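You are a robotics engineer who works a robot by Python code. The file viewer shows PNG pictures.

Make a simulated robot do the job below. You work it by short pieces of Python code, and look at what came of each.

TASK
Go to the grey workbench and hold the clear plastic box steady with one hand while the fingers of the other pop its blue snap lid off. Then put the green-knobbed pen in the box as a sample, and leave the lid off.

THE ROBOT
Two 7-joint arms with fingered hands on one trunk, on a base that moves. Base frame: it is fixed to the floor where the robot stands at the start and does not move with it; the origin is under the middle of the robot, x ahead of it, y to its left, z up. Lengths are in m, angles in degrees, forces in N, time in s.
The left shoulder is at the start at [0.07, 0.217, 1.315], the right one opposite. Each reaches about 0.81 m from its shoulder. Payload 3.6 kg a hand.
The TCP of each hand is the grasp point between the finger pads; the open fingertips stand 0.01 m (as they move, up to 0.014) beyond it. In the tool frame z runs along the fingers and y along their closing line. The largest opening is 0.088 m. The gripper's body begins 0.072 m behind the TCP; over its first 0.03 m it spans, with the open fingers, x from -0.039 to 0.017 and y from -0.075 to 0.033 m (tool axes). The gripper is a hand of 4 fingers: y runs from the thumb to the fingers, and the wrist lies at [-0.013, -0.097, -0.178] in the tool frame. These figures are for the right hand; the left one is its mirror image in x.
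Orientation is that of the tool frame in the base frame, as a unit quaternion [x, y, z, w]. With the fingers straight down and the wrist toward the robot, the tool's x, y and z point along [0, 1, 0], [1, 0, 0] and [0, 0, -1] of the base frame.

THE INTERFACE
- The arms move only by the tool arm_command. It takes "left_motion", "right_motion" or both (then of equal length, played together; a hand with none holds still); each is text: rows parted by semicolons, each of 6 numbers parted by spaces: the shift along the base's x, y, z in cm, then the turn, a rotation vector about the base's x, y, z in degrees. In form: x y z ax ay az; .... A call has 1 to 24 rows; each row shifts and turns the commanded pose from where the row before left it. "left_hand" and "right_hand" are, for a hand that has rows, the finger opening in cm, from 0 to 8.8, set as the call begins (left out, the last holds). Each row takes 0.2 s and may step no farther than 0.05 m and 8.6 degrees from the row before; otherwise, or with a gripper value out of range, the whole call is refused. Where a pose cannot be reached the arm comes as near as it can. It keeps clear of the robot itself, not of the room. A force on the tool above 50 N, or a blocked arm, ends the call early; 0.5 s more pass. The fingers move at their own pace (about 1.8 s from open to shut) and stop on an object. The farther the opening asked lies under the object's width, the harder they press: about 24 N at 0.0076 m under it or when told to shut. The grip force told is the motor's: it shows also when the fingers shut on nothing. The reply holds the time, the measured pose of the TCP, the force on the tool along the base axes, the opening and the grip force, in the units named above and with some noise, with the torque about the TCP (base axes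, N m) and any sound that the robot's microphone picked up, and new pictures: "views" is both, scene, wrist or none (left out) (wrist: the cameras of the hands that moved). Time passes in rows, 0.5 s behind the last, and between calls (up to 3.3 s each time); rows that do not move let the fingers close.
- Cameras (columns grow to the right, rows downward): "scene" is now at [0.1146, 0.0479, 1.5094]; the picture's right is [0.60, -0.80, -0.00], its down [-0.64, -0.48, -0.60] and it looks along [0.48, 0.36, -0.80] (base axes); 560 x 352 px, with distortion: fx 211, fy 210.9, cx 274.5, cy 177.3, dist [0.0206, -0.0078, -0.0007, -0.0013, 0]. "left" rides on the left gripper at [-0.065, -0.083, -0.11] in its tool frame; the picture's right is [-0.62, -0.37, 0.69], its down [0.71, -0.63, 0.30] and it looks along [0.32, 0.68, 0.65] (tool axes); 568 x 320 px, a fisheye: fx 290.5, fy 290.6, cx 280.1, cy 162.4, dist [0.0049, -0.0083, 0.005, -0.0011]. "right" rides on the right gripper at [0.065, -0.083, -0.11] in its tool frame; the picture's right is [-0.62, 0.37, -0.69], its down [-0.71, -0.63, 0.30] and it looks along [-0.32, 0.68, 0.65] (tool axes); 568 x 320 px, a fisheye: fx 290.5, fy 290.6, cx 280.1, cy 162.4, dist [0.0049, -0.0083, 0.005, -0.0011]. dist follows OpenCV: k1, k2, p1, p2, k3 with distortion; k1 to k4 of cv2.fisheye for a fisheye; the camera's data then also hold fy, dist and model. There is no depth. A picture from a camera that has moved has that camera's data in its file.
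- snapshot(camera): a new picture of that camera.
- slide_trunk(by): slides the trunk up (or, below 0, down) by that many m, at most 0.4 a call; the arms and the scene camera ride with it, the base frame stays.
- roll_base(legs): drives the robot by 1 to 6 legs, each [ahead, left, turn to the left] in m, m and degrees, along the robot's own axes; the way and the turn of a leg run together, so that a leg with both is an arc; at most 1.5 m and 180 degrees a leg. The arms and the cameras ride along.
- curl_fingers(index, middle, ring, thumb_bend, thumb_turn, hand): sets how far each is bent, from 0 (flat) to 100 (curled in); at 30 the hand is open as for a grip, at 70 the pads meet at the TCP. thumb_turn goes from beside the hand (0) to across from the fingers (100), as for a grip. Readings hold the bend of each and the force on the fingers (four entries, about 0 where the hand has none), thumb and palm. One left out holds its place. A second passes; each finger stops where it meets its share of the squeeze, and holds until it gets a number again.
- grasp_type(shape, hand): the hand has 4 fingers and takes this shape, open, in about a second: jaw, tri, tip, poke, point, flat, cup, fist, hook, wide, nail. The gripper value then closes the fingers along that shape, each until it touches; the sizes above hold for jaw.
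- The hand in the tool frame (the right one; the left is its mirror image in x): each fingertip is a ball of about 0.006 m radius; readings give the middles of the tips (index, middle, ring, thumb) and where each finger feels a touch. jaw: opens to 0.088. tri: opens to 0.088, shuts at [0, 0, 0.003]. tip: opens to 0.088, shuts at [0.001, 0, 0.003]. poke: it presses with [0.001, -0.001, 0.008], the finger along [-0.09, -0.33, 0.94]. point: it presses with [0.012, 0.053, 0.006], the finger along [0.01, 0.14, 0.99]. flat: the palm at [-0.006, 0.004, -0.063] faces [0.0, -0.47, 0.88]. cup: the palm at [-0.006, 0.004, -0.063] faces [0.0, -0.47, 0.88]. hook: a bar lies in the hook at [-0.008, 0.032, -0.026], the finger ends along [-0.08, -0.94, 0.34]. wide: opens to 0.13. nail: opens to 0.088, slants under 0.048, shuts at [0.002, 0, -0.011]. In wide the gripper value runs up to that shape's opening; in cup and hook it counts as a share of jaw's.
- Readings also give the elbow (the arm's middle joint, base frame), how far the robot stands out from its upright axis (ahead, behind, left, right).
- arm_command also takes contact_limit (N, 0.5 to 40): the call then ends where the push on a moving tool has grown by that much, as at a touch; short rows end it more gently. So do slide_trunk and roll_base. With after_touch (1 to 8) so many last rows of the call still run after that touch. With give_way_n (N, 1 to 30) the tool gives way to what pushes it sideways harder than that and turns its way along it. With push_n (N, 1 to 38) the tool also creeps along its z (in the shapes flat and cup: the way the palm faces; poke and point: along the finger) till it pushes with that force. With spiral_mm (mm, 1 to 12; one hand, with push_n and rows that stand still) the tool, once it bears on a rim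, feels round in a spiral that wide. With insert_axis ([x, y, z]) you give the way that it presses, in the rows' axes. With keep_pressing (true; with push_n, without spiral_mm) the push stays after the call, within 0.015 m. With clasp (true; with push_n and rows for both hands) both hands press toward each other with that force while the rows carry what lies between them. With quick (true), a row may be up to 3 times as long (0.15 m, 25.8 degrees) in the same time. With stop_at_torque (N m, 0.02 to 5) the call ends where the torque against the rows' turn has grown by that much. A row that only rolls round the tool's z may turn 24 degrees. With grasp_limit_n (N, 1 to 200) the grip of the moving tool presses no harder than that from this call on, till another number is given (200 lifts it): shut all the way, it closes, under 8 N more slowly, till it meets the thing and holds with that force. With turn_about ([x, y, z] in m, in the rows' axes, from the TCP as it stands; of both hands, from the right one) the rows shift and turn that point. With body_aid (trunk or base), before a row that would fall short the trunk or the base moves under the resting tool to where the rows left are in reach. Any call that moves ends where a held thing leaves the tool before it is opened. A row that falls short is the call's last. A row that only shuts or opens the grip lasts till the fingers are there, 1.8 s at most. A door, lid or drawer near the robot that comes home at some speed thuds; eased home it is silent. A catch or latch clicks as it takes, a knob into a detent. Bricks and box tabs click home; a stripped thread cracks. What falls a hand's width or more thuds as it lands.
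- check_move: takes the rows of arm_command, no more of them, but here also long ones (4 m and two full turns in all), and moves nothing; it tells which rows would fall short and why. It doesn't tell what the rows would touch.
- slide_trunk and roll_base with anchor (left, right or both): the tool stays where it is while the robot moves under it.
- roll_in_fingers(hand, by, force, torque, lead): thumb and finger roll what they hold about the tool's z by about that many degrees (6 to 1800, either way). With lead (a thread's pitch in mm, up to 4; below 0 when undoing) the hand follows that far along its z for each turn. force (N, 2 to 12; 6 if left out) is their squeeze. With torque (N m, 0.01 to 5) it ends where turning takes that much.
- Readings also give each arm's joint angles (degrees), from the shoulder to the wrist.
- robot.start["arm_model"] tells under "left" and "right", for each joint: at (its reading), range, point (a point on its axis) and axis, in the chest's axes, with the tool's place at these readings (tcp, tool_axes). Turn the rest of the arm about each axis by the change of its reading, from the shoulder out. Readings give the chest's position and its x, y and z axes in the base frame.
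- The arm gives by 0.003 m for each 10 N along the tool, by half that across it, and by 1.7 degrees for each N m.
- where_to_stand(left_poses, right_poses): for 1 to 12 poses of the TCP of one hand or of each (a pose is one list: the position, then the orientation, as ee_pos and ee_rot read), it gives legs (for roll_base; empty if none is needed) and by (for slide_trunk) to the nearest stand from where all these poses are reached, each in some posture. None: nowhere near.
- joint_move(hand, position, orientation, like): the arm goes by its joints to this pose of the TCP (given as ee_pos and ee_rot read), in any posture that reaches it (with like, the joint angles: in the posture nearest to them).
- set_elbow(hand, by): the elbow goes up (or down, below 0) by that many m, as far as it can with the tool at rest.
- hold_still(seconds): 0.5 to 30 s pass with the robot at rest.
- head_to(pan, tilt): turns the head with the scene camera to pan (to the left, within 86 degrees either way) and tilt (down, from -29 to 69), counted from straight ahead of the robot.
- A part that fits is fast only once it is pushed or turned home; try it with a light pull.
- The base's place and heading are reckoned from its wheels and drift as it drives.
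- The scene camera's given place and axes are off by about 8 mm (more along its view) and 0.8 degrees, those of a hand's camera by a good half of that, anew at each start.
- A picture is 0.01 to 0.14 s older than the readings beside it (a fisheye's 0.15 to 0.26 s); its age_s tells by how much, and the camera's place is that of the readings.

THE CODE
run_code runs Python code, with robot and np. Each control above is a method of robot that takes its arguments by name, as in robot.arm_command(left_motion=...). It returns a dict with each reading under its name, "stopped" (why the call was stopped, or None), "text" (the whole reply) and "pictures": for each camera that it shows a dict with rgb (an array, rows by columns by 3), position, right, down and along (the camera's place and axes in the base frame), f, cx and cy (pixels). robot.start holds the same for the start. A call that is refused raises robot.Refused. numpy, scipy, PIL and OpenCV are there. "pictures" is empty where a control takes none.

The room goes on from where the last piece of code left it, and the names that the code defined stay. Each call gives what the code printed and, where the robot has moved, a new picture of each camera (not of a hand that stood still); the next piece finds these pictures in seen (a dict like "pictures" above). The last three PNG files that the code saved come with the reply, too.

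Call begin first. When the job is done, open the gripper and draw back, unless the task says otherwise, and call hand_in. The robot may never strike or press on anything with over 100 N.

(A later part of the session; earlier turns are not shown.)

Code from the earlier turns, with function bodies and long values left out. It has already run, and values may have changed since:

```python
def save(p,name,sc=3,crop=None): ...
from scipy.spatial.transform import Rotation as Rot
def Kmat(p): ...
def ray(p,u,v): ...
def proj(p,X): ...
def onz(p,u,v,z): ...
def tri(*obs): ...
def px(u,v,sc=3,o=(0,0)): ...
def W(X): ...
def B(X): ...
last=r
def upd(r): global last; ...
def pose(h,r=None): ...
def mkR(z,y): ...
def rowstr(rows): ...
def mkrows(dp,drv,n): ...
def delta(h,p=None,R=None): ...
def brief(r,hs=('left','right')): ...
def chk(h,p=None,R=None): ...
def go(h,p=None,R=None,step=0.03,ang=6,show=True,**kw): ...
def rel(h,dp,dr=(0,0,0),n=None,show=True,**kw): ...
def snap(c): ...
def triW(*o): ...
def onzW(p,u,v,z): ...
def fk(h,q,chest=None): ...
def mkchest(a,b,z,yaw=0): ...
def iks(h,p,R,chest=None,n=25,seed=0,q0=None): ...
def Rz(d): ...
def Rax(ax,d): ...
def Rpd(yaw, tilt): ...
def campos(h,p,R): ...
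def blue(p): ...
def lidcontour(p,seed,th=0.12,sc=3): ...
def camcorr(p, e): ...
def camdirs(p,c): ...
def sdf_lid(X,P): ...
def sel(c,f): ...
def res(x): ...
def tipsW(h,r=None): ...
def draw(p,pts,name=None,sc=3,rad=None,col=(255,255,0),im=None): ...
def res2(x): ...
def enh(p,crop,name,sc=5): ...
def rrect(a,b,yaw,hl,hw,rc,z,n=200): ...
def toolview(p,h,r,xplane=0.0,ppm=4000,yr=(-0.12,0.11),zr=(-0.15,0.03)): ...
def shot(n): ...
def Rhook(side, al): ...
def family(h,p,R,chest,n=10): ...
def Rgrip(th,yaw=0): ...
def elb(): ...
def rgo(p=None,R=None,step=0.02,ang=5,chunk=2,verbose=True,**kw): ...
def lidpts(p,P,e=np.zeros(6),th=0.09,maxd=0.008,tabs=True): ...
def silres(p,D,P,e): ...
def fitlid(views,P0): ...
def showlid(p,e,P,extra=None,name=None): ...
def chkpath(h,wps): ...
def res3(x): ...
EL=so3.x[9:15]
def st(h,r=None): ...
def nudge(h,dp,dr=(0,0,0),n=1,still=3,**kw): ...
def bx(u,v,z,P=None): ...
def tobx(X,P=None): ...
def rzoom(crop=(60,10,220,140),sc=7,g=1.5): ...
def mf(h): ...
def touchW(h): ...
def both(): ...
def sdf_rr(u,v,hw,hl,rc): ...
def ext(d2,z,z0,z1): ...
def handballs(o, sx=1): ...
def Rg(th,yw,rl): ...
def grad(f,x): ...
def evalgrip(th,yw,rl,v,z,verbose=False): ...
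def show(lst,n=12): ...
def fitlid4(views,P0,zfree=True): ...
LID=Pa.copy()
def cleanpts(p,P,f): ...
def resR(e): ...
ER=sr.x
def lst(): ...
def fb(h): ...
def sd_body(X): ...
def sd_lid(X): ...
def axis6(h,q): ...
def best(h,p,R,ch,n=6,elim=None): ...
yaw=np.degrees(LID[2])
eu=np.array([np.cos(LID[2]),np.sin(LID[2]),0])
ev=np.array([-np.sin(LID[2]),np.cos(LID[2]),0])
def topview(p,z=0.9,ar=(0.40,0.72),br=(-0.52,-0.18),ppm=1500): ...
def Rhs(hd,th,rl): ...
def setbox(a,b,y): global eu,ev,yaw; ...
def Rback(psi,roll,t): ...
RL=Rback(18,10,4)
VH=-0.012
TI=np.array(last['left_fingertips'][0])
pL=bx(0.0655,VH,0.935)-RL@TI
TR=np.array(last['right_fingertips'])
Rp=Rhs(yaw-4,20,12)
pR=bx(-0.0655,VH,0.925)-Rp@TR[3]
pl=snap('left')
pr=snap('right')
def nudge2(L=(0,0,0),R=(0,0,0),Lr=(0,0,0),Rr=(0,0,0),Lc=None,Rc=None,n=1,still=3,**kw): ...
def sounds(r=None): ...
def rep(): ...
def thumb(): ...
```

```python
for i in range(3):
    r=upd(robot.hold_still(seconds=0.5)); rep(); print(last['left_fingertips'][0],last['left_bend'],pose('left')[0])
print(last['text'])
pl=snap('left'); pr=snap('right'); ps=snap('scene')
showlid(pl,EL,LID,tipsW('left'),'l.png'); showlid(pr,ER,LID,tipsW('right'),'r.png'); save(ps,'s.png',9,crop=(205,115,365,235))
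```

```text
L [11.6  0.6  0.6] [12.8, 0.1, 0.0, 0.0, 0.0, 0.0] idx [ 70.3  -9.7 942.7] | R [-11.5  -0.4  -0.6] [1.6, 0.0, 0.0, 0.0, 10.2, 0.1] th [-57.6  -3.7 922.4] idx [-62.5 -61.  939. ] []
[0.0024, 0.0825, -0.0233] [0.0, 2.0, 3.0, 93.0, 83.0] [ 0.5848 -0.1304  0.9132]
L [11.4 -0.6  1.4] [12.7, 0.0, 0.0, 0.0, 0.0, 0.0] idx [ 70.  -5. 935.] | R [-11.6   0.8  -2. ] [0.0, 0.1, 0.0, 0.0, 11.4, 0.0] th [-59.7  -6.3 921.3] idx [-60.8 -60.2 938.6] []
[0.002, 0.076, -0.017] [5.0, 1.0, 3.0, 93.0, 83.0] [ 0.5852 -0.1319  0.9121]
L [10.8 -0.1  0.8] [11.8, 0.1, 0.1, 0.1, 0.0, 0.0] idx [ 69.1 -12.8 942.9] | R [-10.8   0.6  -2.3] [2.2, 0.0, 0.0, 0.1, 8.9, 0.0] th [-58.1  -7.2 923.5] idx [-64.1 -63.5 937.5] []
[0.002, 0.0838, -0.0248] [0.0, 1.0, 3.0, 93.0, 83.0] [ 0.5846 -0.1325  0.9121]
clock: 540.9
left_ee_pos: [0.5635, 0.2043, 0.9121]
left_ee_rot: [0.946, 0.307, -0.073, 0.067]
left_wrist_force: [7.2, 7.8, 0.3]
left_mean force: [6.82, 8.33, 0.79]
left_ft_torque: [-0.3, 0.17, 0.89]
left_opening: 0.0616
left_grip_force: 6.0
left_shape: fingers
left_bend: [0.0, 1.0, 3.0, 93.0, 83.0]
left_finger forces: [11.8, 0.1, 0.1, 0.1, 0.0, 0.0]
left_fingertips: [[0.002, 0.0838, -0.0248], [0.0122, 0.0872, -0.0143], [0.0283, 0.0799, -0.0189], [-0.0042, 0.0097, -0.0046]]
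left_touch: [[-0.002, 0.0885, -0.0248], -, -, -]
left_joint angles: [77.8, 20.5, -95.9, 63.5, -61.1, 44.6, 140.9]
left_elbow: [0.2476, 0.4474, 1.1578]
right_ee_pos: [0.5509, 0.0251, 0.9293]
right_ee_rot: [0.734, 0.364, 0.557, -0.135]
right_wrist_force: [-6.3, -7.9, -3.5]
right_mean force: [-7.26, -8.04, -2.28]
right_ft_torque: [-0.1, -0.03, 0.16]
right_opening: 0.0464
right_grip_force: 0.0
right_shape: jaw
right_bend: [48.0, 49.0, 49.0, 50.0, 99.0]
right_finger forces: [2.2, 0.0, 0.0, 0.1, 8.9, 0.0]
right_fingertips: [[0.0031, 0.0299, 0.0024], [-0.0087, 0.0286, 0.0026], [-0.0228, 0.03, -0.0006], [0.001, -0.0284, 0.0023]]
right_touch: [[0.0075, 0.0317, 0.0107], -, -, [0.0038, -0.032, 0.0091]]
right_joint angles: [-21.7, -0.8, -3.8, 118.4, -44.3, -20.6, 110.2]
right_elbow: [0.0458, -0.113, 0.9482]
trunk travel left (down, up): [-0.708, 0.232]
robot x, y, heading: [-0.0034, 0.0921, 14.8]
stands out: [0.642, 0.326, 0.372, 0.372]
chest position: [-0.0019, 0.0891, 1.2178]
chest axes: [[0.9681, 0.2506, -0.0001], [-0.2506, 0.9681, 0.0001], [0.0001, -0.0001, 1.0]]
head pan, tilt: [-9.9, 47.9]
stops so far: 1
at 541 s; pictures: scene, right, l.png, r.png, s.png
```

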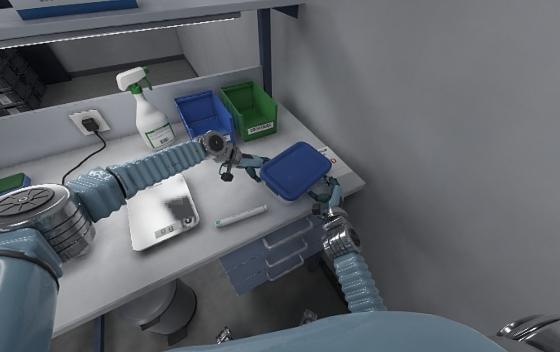

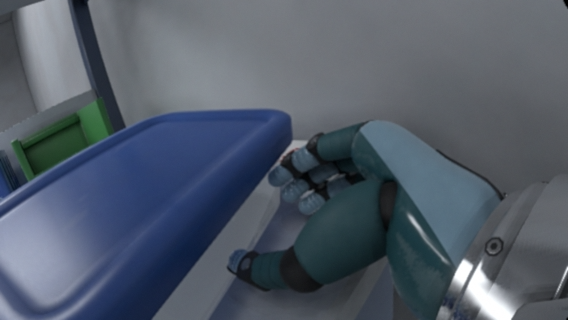

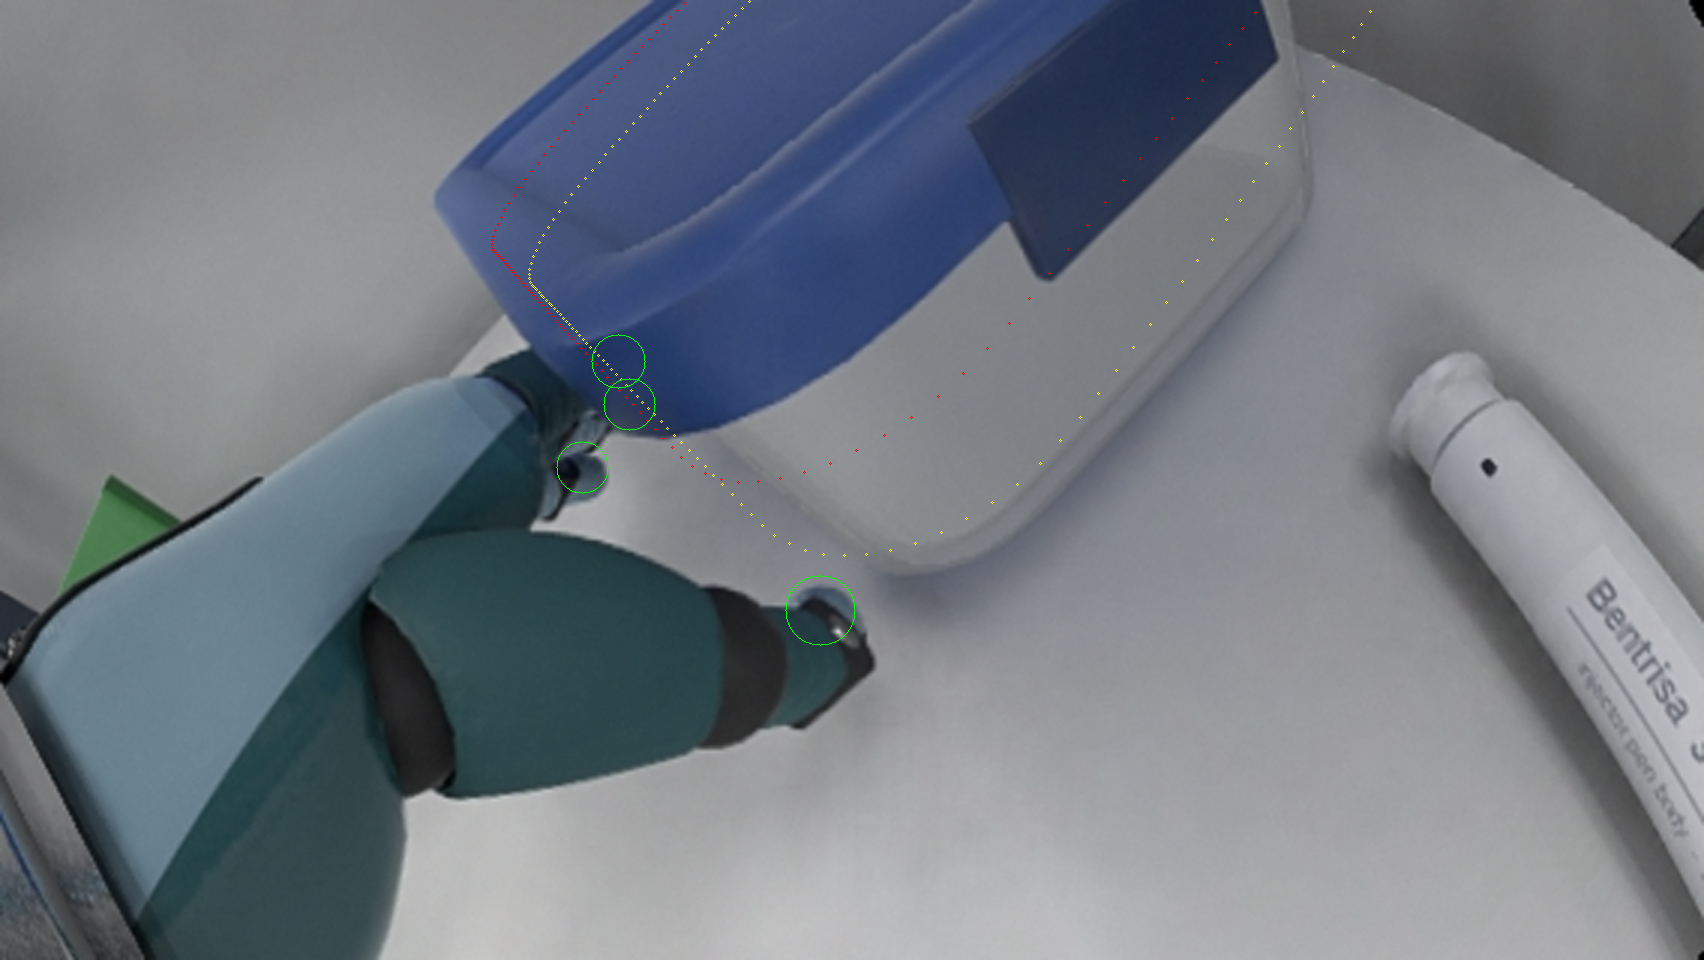

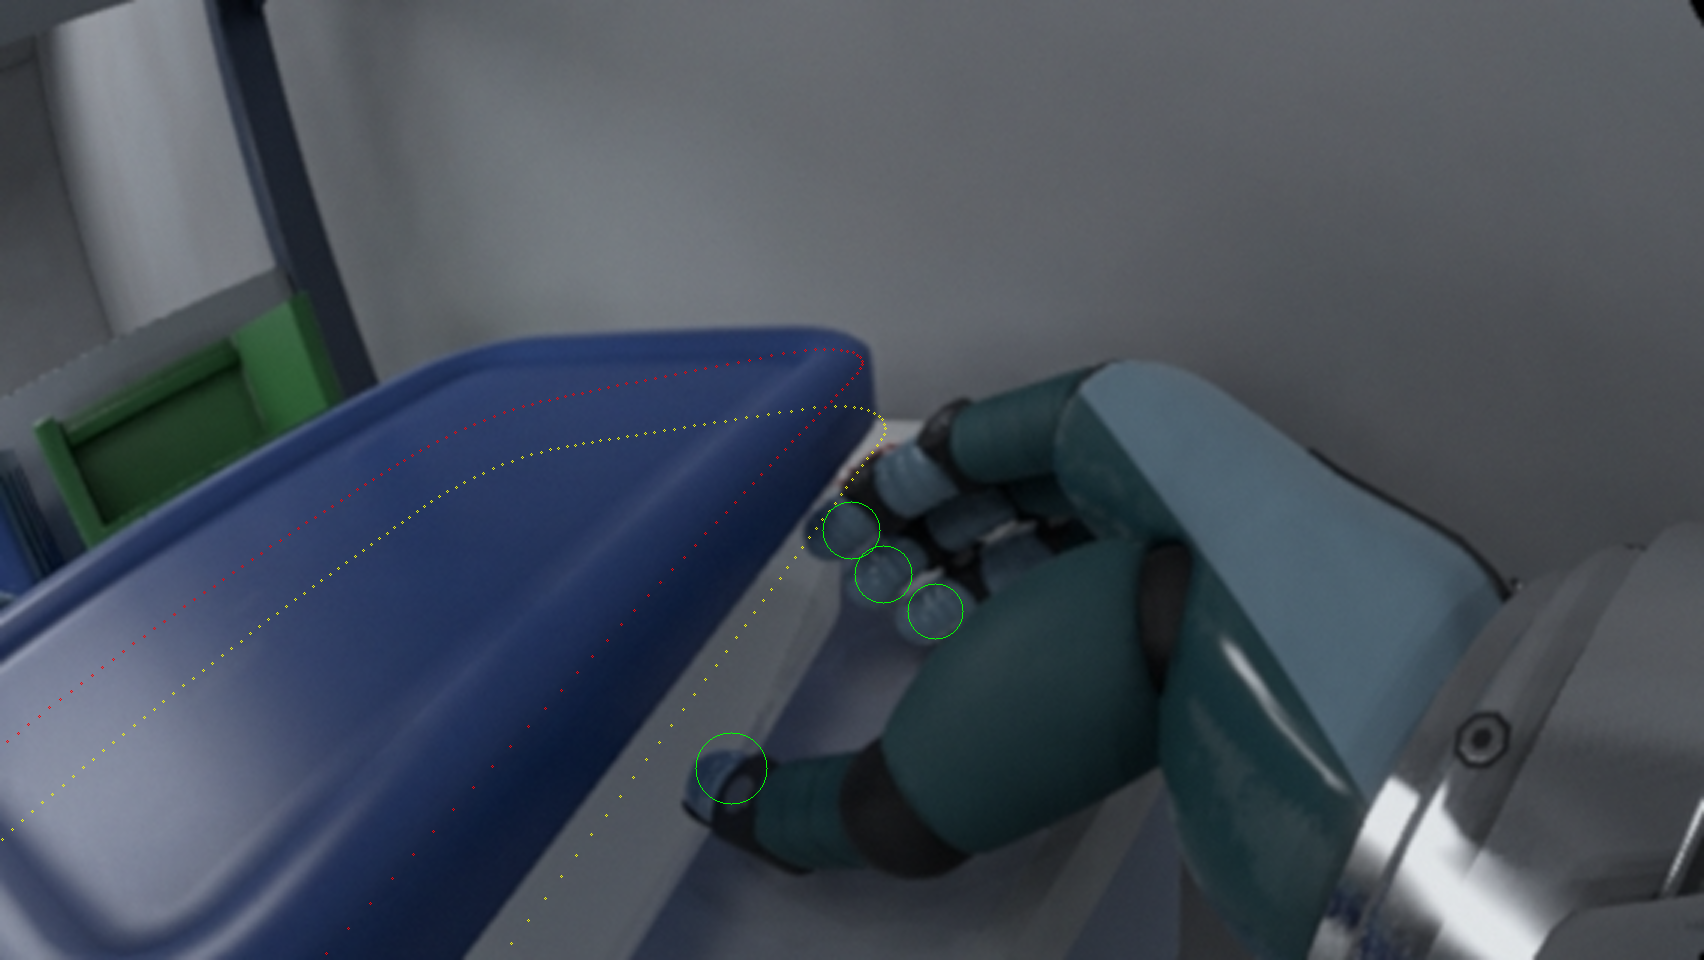

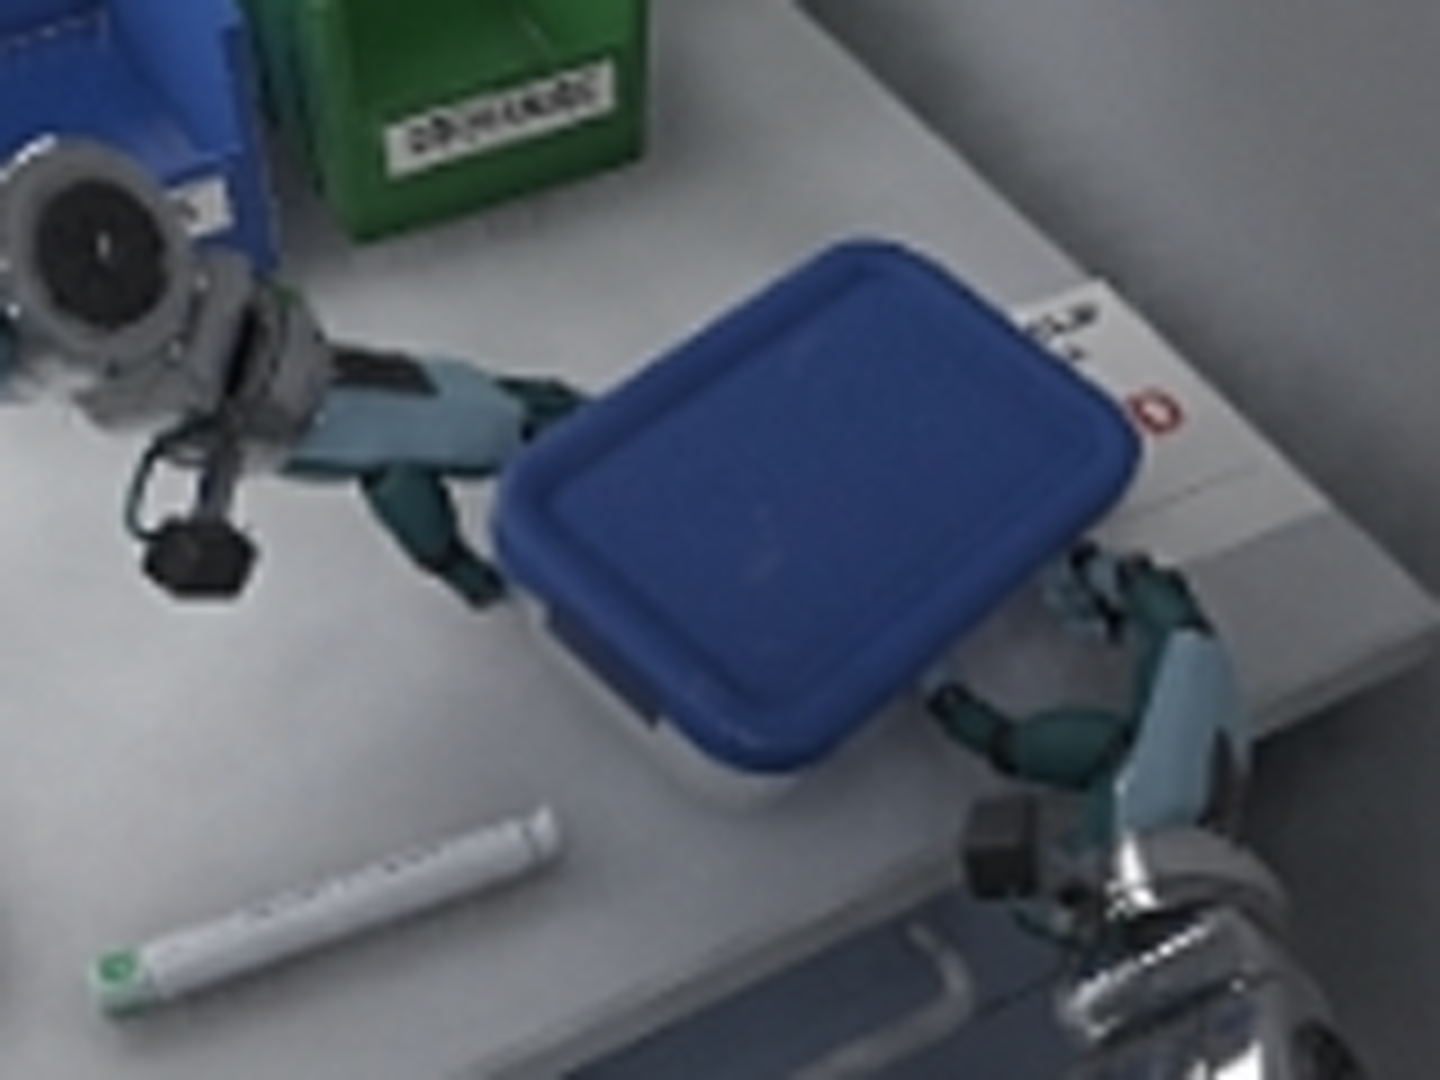

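```python
PLa,PRa=pl,pr
for i in range(7):
    r=nudge2(L=(0.002,0,-0.0005),R=(-0.0012,0,0),still=2)
    if abs(fb('right')[0])<2.5: break
pl=snap('left'); pr=snap('right'); ps=snap('scene')
showlid(pl,EL,LID,tipsW('left'),'l.png'); showlid(pr,ER,LID,tipsW('right'),'r.png')
```

```text
L [ 9.9 -0.5  0.5] [10.8, 0.1, 0.1, 0.1, 0.0, 0.0] idx [ 69.8  -8.9 937.3] | R [-10.3   1.   -2.1] [0.0, 0.0, 0.1, 0.0, 10.3, 0.1] th [-58.   -5.2 922.1] idx [-63.  -61.6 938.7] []
L [ 8.1 -0.6  0.2] [8.7, 0.1, 0.1, 0.0, 0.1, 0.0] idx [ 67.7 -11.6 943.2] | R [-7.7  0.7 -1.9] [1.8, 0.0, 0.0, 0.0, 6.8, 0.0] th [-58.8  -5.8 923. ] idx [-64.4 -61.4 939.4] []
L [7.5 0.1 0.1] [7.8, 0.0, 0.0, 0.0, 0.0, 0.0] idx [ 68.4 -10.2 938.8] | R [-7.3  0.4 -2. ] [0.0, 0.0, 0.0, 0.1, 7.9, 0.0] th [-60.5  -4.  921.8] idx [-64.7 -59.5 937.4] []
L [ 7.2 -0.2 -0.2] [7.1, 0.1, 0.0, 0.0, 0.1, 0.1] idx [ 66.8 -11.8 940.6] | R [-7.   0.  -1.6] [1.8, 0.0, 0.0, 0.1, 5.6, 0.1] th [-61.7  -5.5 921.9] idx [-65.8 -62.2 938.3] []
L [ 7.3 -0.4 -0.4] [7.7, 0.1, 0.1, 0.0, 0.0, 0.0] idx [ 67.    3.2 924.9] | R [-7.   0.3 -1.1] [0.0, 0.0, 0.1, 0.0, 7.7, 0.0] th [-63.4  -6.3 925.8] idx [-67.2 -60.5 941.1] []
L [ 6.6 -0.3  0.1] [7.2, 0.0, 0.0, 0.0, 0.0, 0.1] idx [ 67.1  -6.1 935.8] | R [-6.7  0.5 -0.7] [0.0, 0.0, 0.0, 0.0, 7.5, 0.1] th [-62.7  -3.3 922.1] idx [-68.2 -60.3 939.4] []
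L [ 5.1 -0.3 -0.4] [3.7, 0.0, 0.1, 0.0, 0.0, 0.1] idx [ 66.5  -8.6 938.7] | R [-4.9  0.4 -1.1] [0.0, 0.0, 0.0, 0.0, 3.8, 0.0] th [-63.9  -3.  923.7] idx [-67.9 -60.  939.8] []
at 549 s; pictures: scene, right, left, l.png, r.png
```

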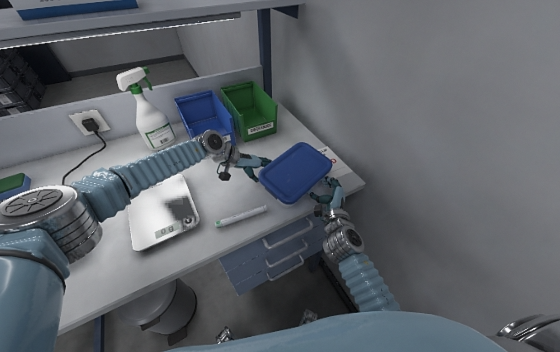

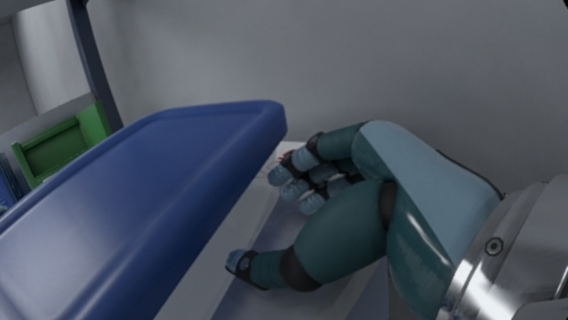

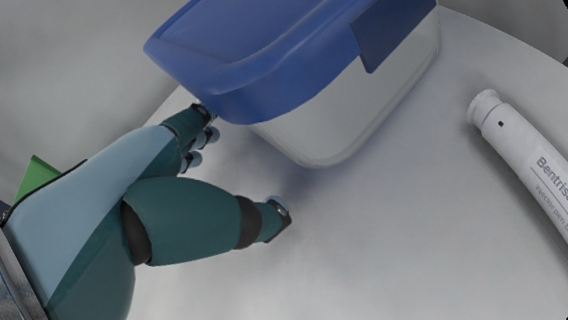

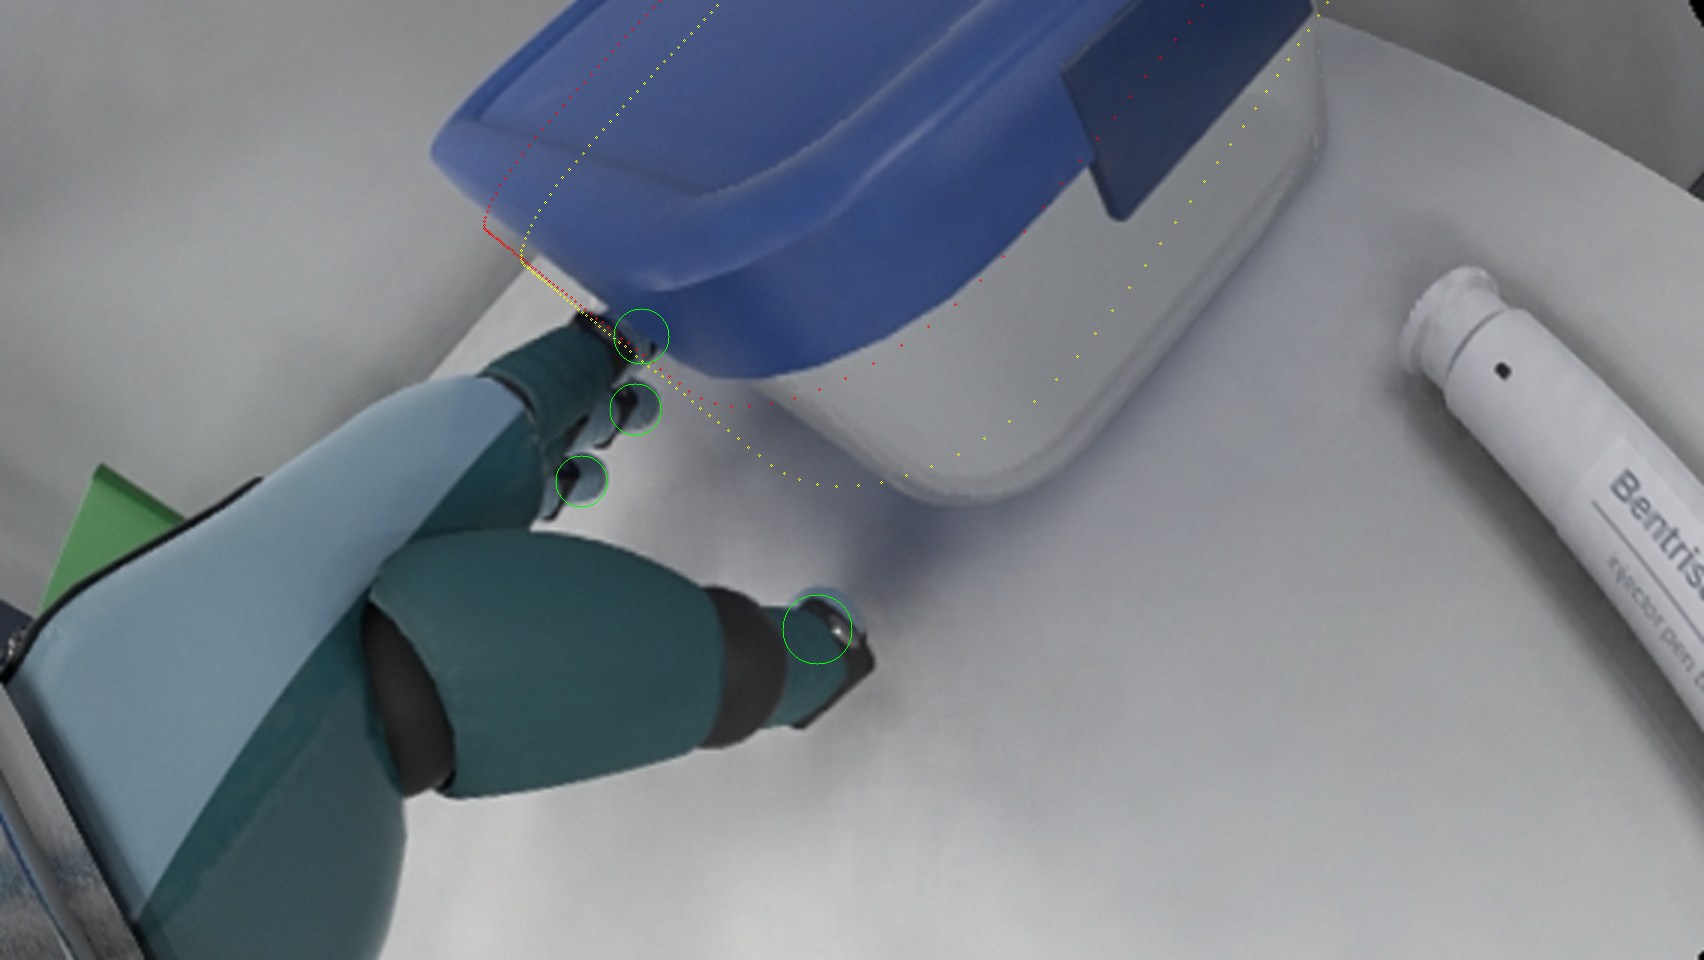

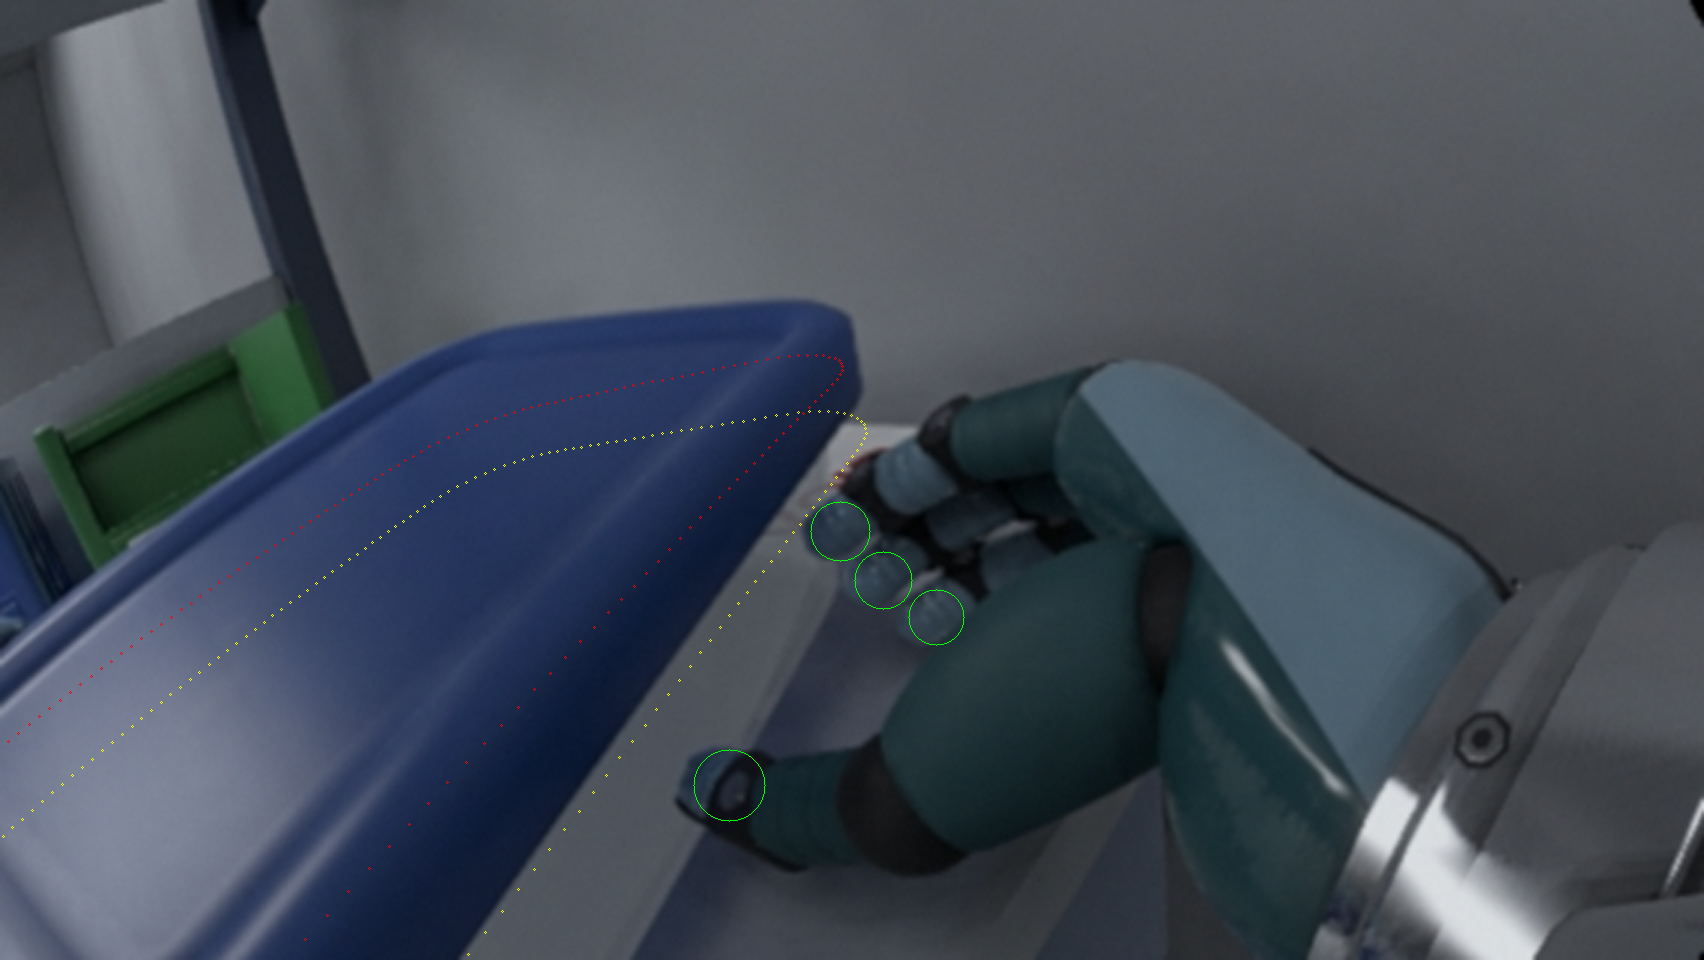

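```python
for i in range(9):
    r=nudge2(L=(0.0015,0,-0.001 if i<3 else 0),R=(-0.0005,0,0),still=2)
    if last['left_finger forces'][0]<0.3 and abs(fb('right')[0])<0.6: break
r=nudge2(L=(0.008,0,0.004),R=(-0.004,0,0),n=4,still=3)
pl=snap('left'); pr=snap('right'); ps=snap('scene')
P1=fitlid4([(pl,EL)],LID); P2=fitlid4([(pr,ER)],LID)
showlid(pl,EL,LID,tipsW('left'),'l.png'); showlid(pr,ER,LID,tipsW('right'),'r.png')
```

```text
L [ 4.2 -0.1 -0.8] [4.4, 0.1, 0.0, 0.0, 0.0, 0.0] idx [ 67.6  -1.1 929.4] | R [-4.5  0.3 -0.8] [0.1, 0.0, 0.0, 0.0, 4.6, 0.0] th [-64.3  -3.7 921.7] idx [-69.1 -60.  939.2] []
L [ 2.  -0.2 -0.5] [2.4, 0.1, 0.0, 0.0, 0.1, 0.0] idx [ 66.1  -8.7 936.3] | R [-2.   0.1 -0.8] [0.0, 0.0, 0.0, 0.0, 2.8, 0.0] th [-62.9  -3.7 923.4] idx [-68.5 -60.7 940.8] []
L [ 1.9 -0.1 -0.6] [1.8, 0.1, 0.0, 0.1, 0.0, 0.0] idx [ 70.1  -2.  926.4] | R [-1.7  0.4 -0. ] [0.0, 0.0, 0.1, 0.0, 1.7, 0.1] th [-63.5  -3.3 925.6] idx [-68.3 -60.5 940.9] []
L [ 1.1  0.1 -0.4] [0.0, 0.0, 0.0, 0.0, 0.1, 0.0] idx [ 69.5  -1.4 923.3] | R [-1.5 -0.  -0.2] [0.1, 0.0, 0.0, 0.0, 0.5, 0.0] th [-65.   -4.8 925.4] idx [-68.7 -60.4 941. ] []
L [ 0.   0.3 -0.2] [0.1, 0.0, 0.1, 0.0, 0.1, 0.0] idx [ 69.5  -4.3 928.7] | R [ 0.3 -0.2 -0. ] [0.0, 0.1, 0.1, 0.1, 0.0, 0.0] th [-65.5  -3.8 924.6] idx [-69.9 -60.5 941.4] []
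L [ 0.1  0.1 -0.1] [0.1, 0.0, 0.0, 0.0, 0.0, 0.0] idx [ 77.3  -4.6 934.6] | R [-0.3 -0.3  0.1] [0.0, 0.0, 0.1, 0.0, 0.1, 0.0] th [-68.6  -4.4 923.4] idx [-73.  -61.2 940.2] []
lid [ 0.5282 -0.213   0.3338  0.0047] rms mm 0.335485793995879 61
lid [ 0.5339 -0.2297  0.3727  0.0018] rms mm 0.7681374963008126 144
at 558 s; pictures: scene, right, left, l.png, r.png
```

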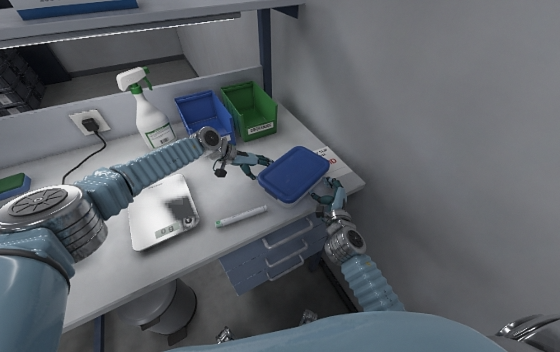

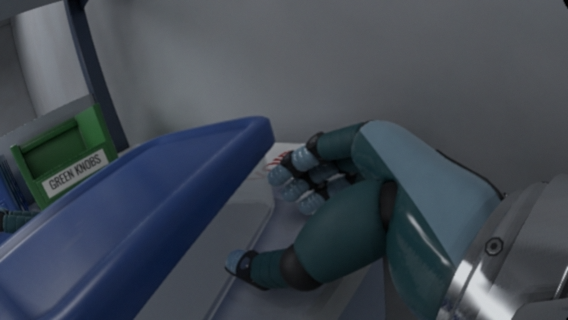

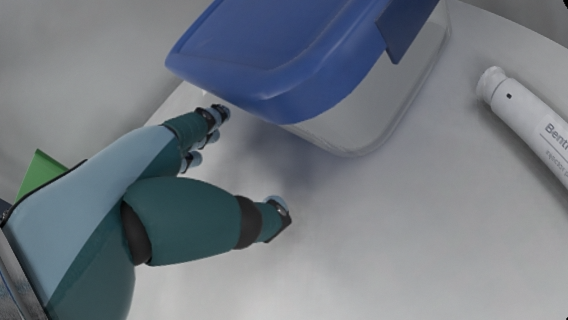

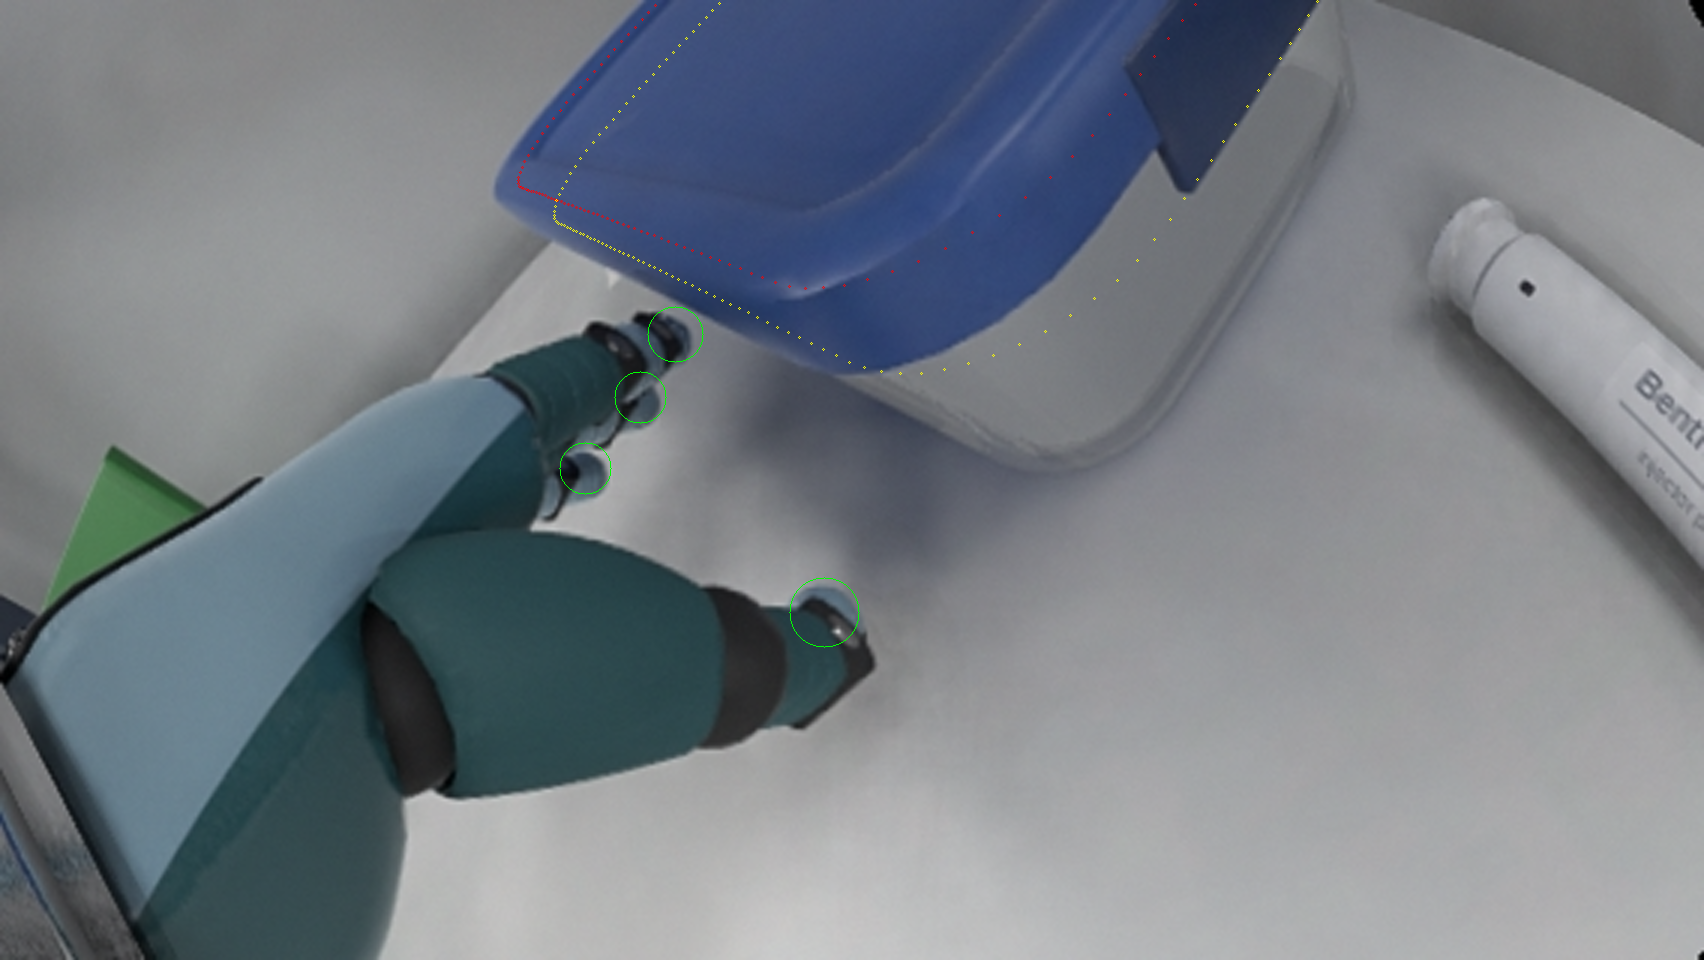

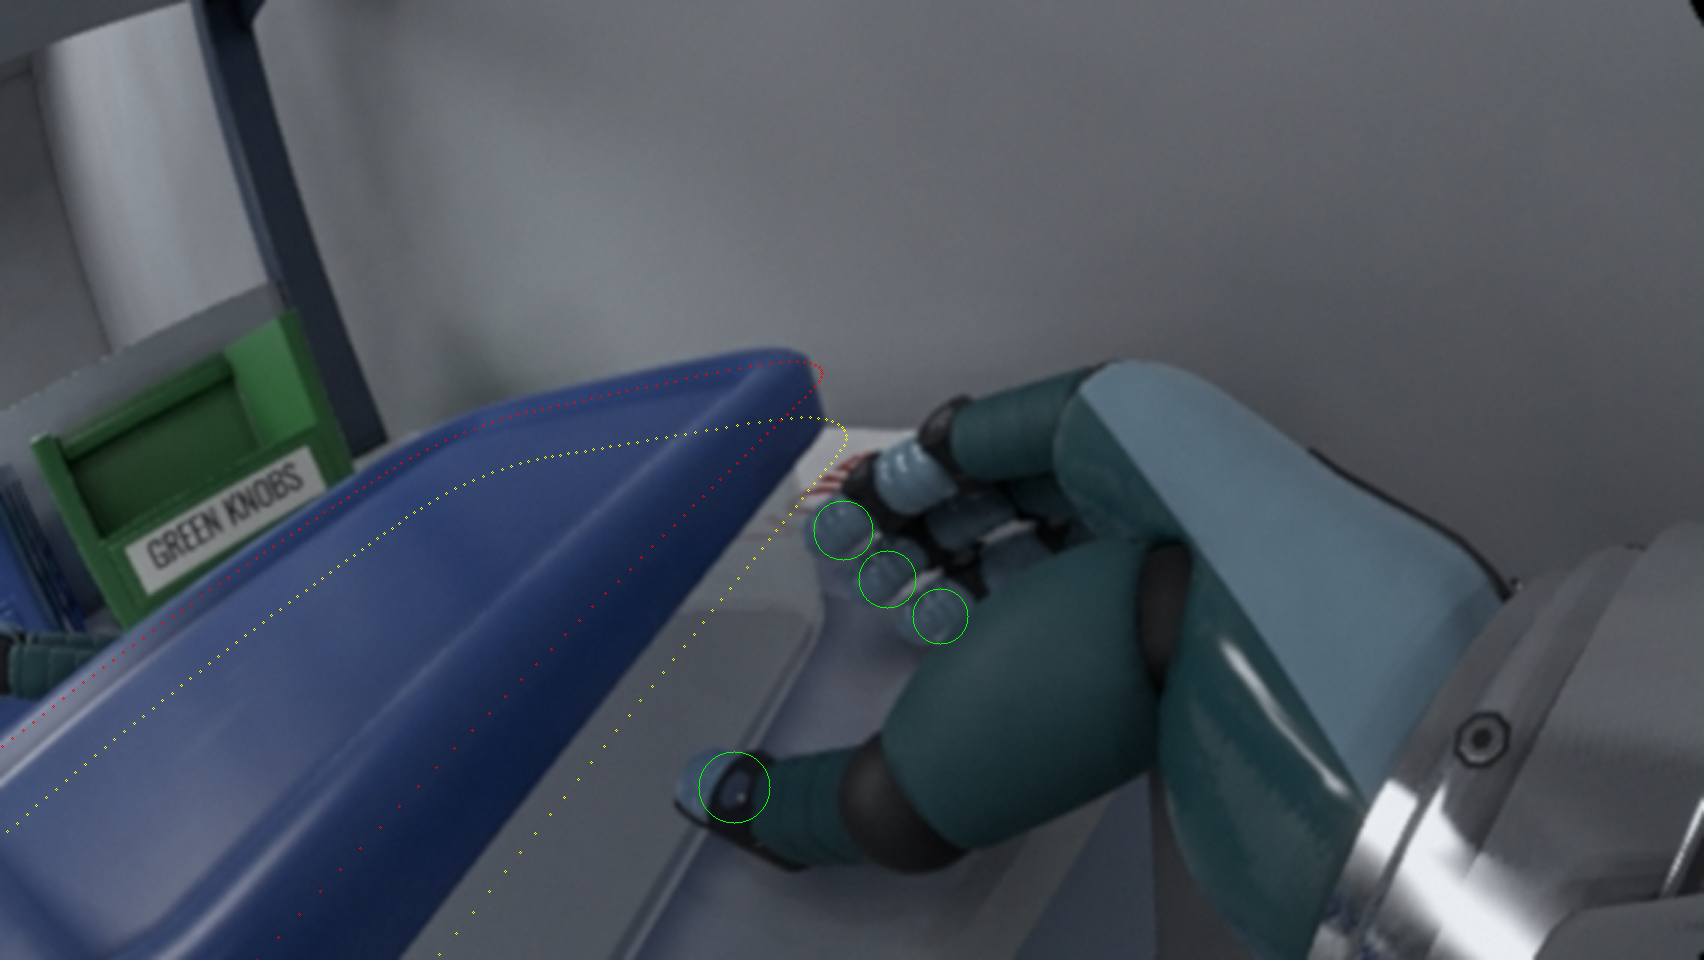

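```python
r=rel('left',0.015*eu+[0,0,0.01],n=2,show=False)
r=rel('left',[-0.01,0.02,0.075],n=4,show=False)
r=upd(robot.grasp_type(shape='flat',hand='left')); print(r['left_fingertips'],r['left_bend'])
r=upd(robot.hold_still(seconds=1.5)); print(r['left_fingertips'],r['left_bend'])
RL=Rback(12,0,22)
r=go('left',np.array([0.60,-0.10,1.0]),RL)
print(r['left_fingertips'],r['left_bend'])
r=upd(robot.hold_still(seconds=0.5))
pl=snap('left'); P1=fitlid4([(pl,EL)],LID); showlid(pl,EL,P1,tipsW('left'),'l.png')
save(snap('scene'),'s.png',7,crop=(180,95,380,245))
```

```text
[[-0.0099, 0.0814, -0.0214], [0.0091, 0.0885, -0.0169], [0.0282, 0.0821, -0.0197], [-0.0389, 0.0435, -0.0358]] [0.0, 0.0, 0.0, 72.0, 18.0]
[[-0.0099, 0.0814, -0.0214], [0.0091, 0.0885, -0.0169], [0.0282, 0.0821, -0.0197], [-0.0345, 0.0483, -0.0405]] [0.0, 0.0, 0.0, 32.0, 2.0]
left p [ 0.6001 -0.0994  0.9998] z [ 0.05 -0.38 -0.93] y [ 0.11 -0.92  0.38] F [-0.7  0.3 -0.3] open 0.0 grip 0.0 ff [0.0, 0.0, 0.0, 0.0, 0.1, 0.1]
    q [80.4, 40.5, -92.2, 89.2, -66.2, 26.6, 143.4] elb [0.443 0.344 1.182] bend [0.0, 0.0, 0.0, 32.0, 2.0]
   > left joints allow a turn about the tool's z of: [360.0, 0.0]
   > stops so far: 1
[[-0.0099, 0.0814, -0.0214], [0.0091, 0.0885, -0.0169], [0.0282, 0.0821, -0.0197], [-0.0345, 0.0483, -0.0405]] [0.0, 0.0, 0.0, 32.0, 2.0]
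lid [ 0.5327 -0.2296  0.3371  0.001 ] rms mm 0.8711701321107064 116
at 565 s; pictures: scene, left, l.png, s.png
```

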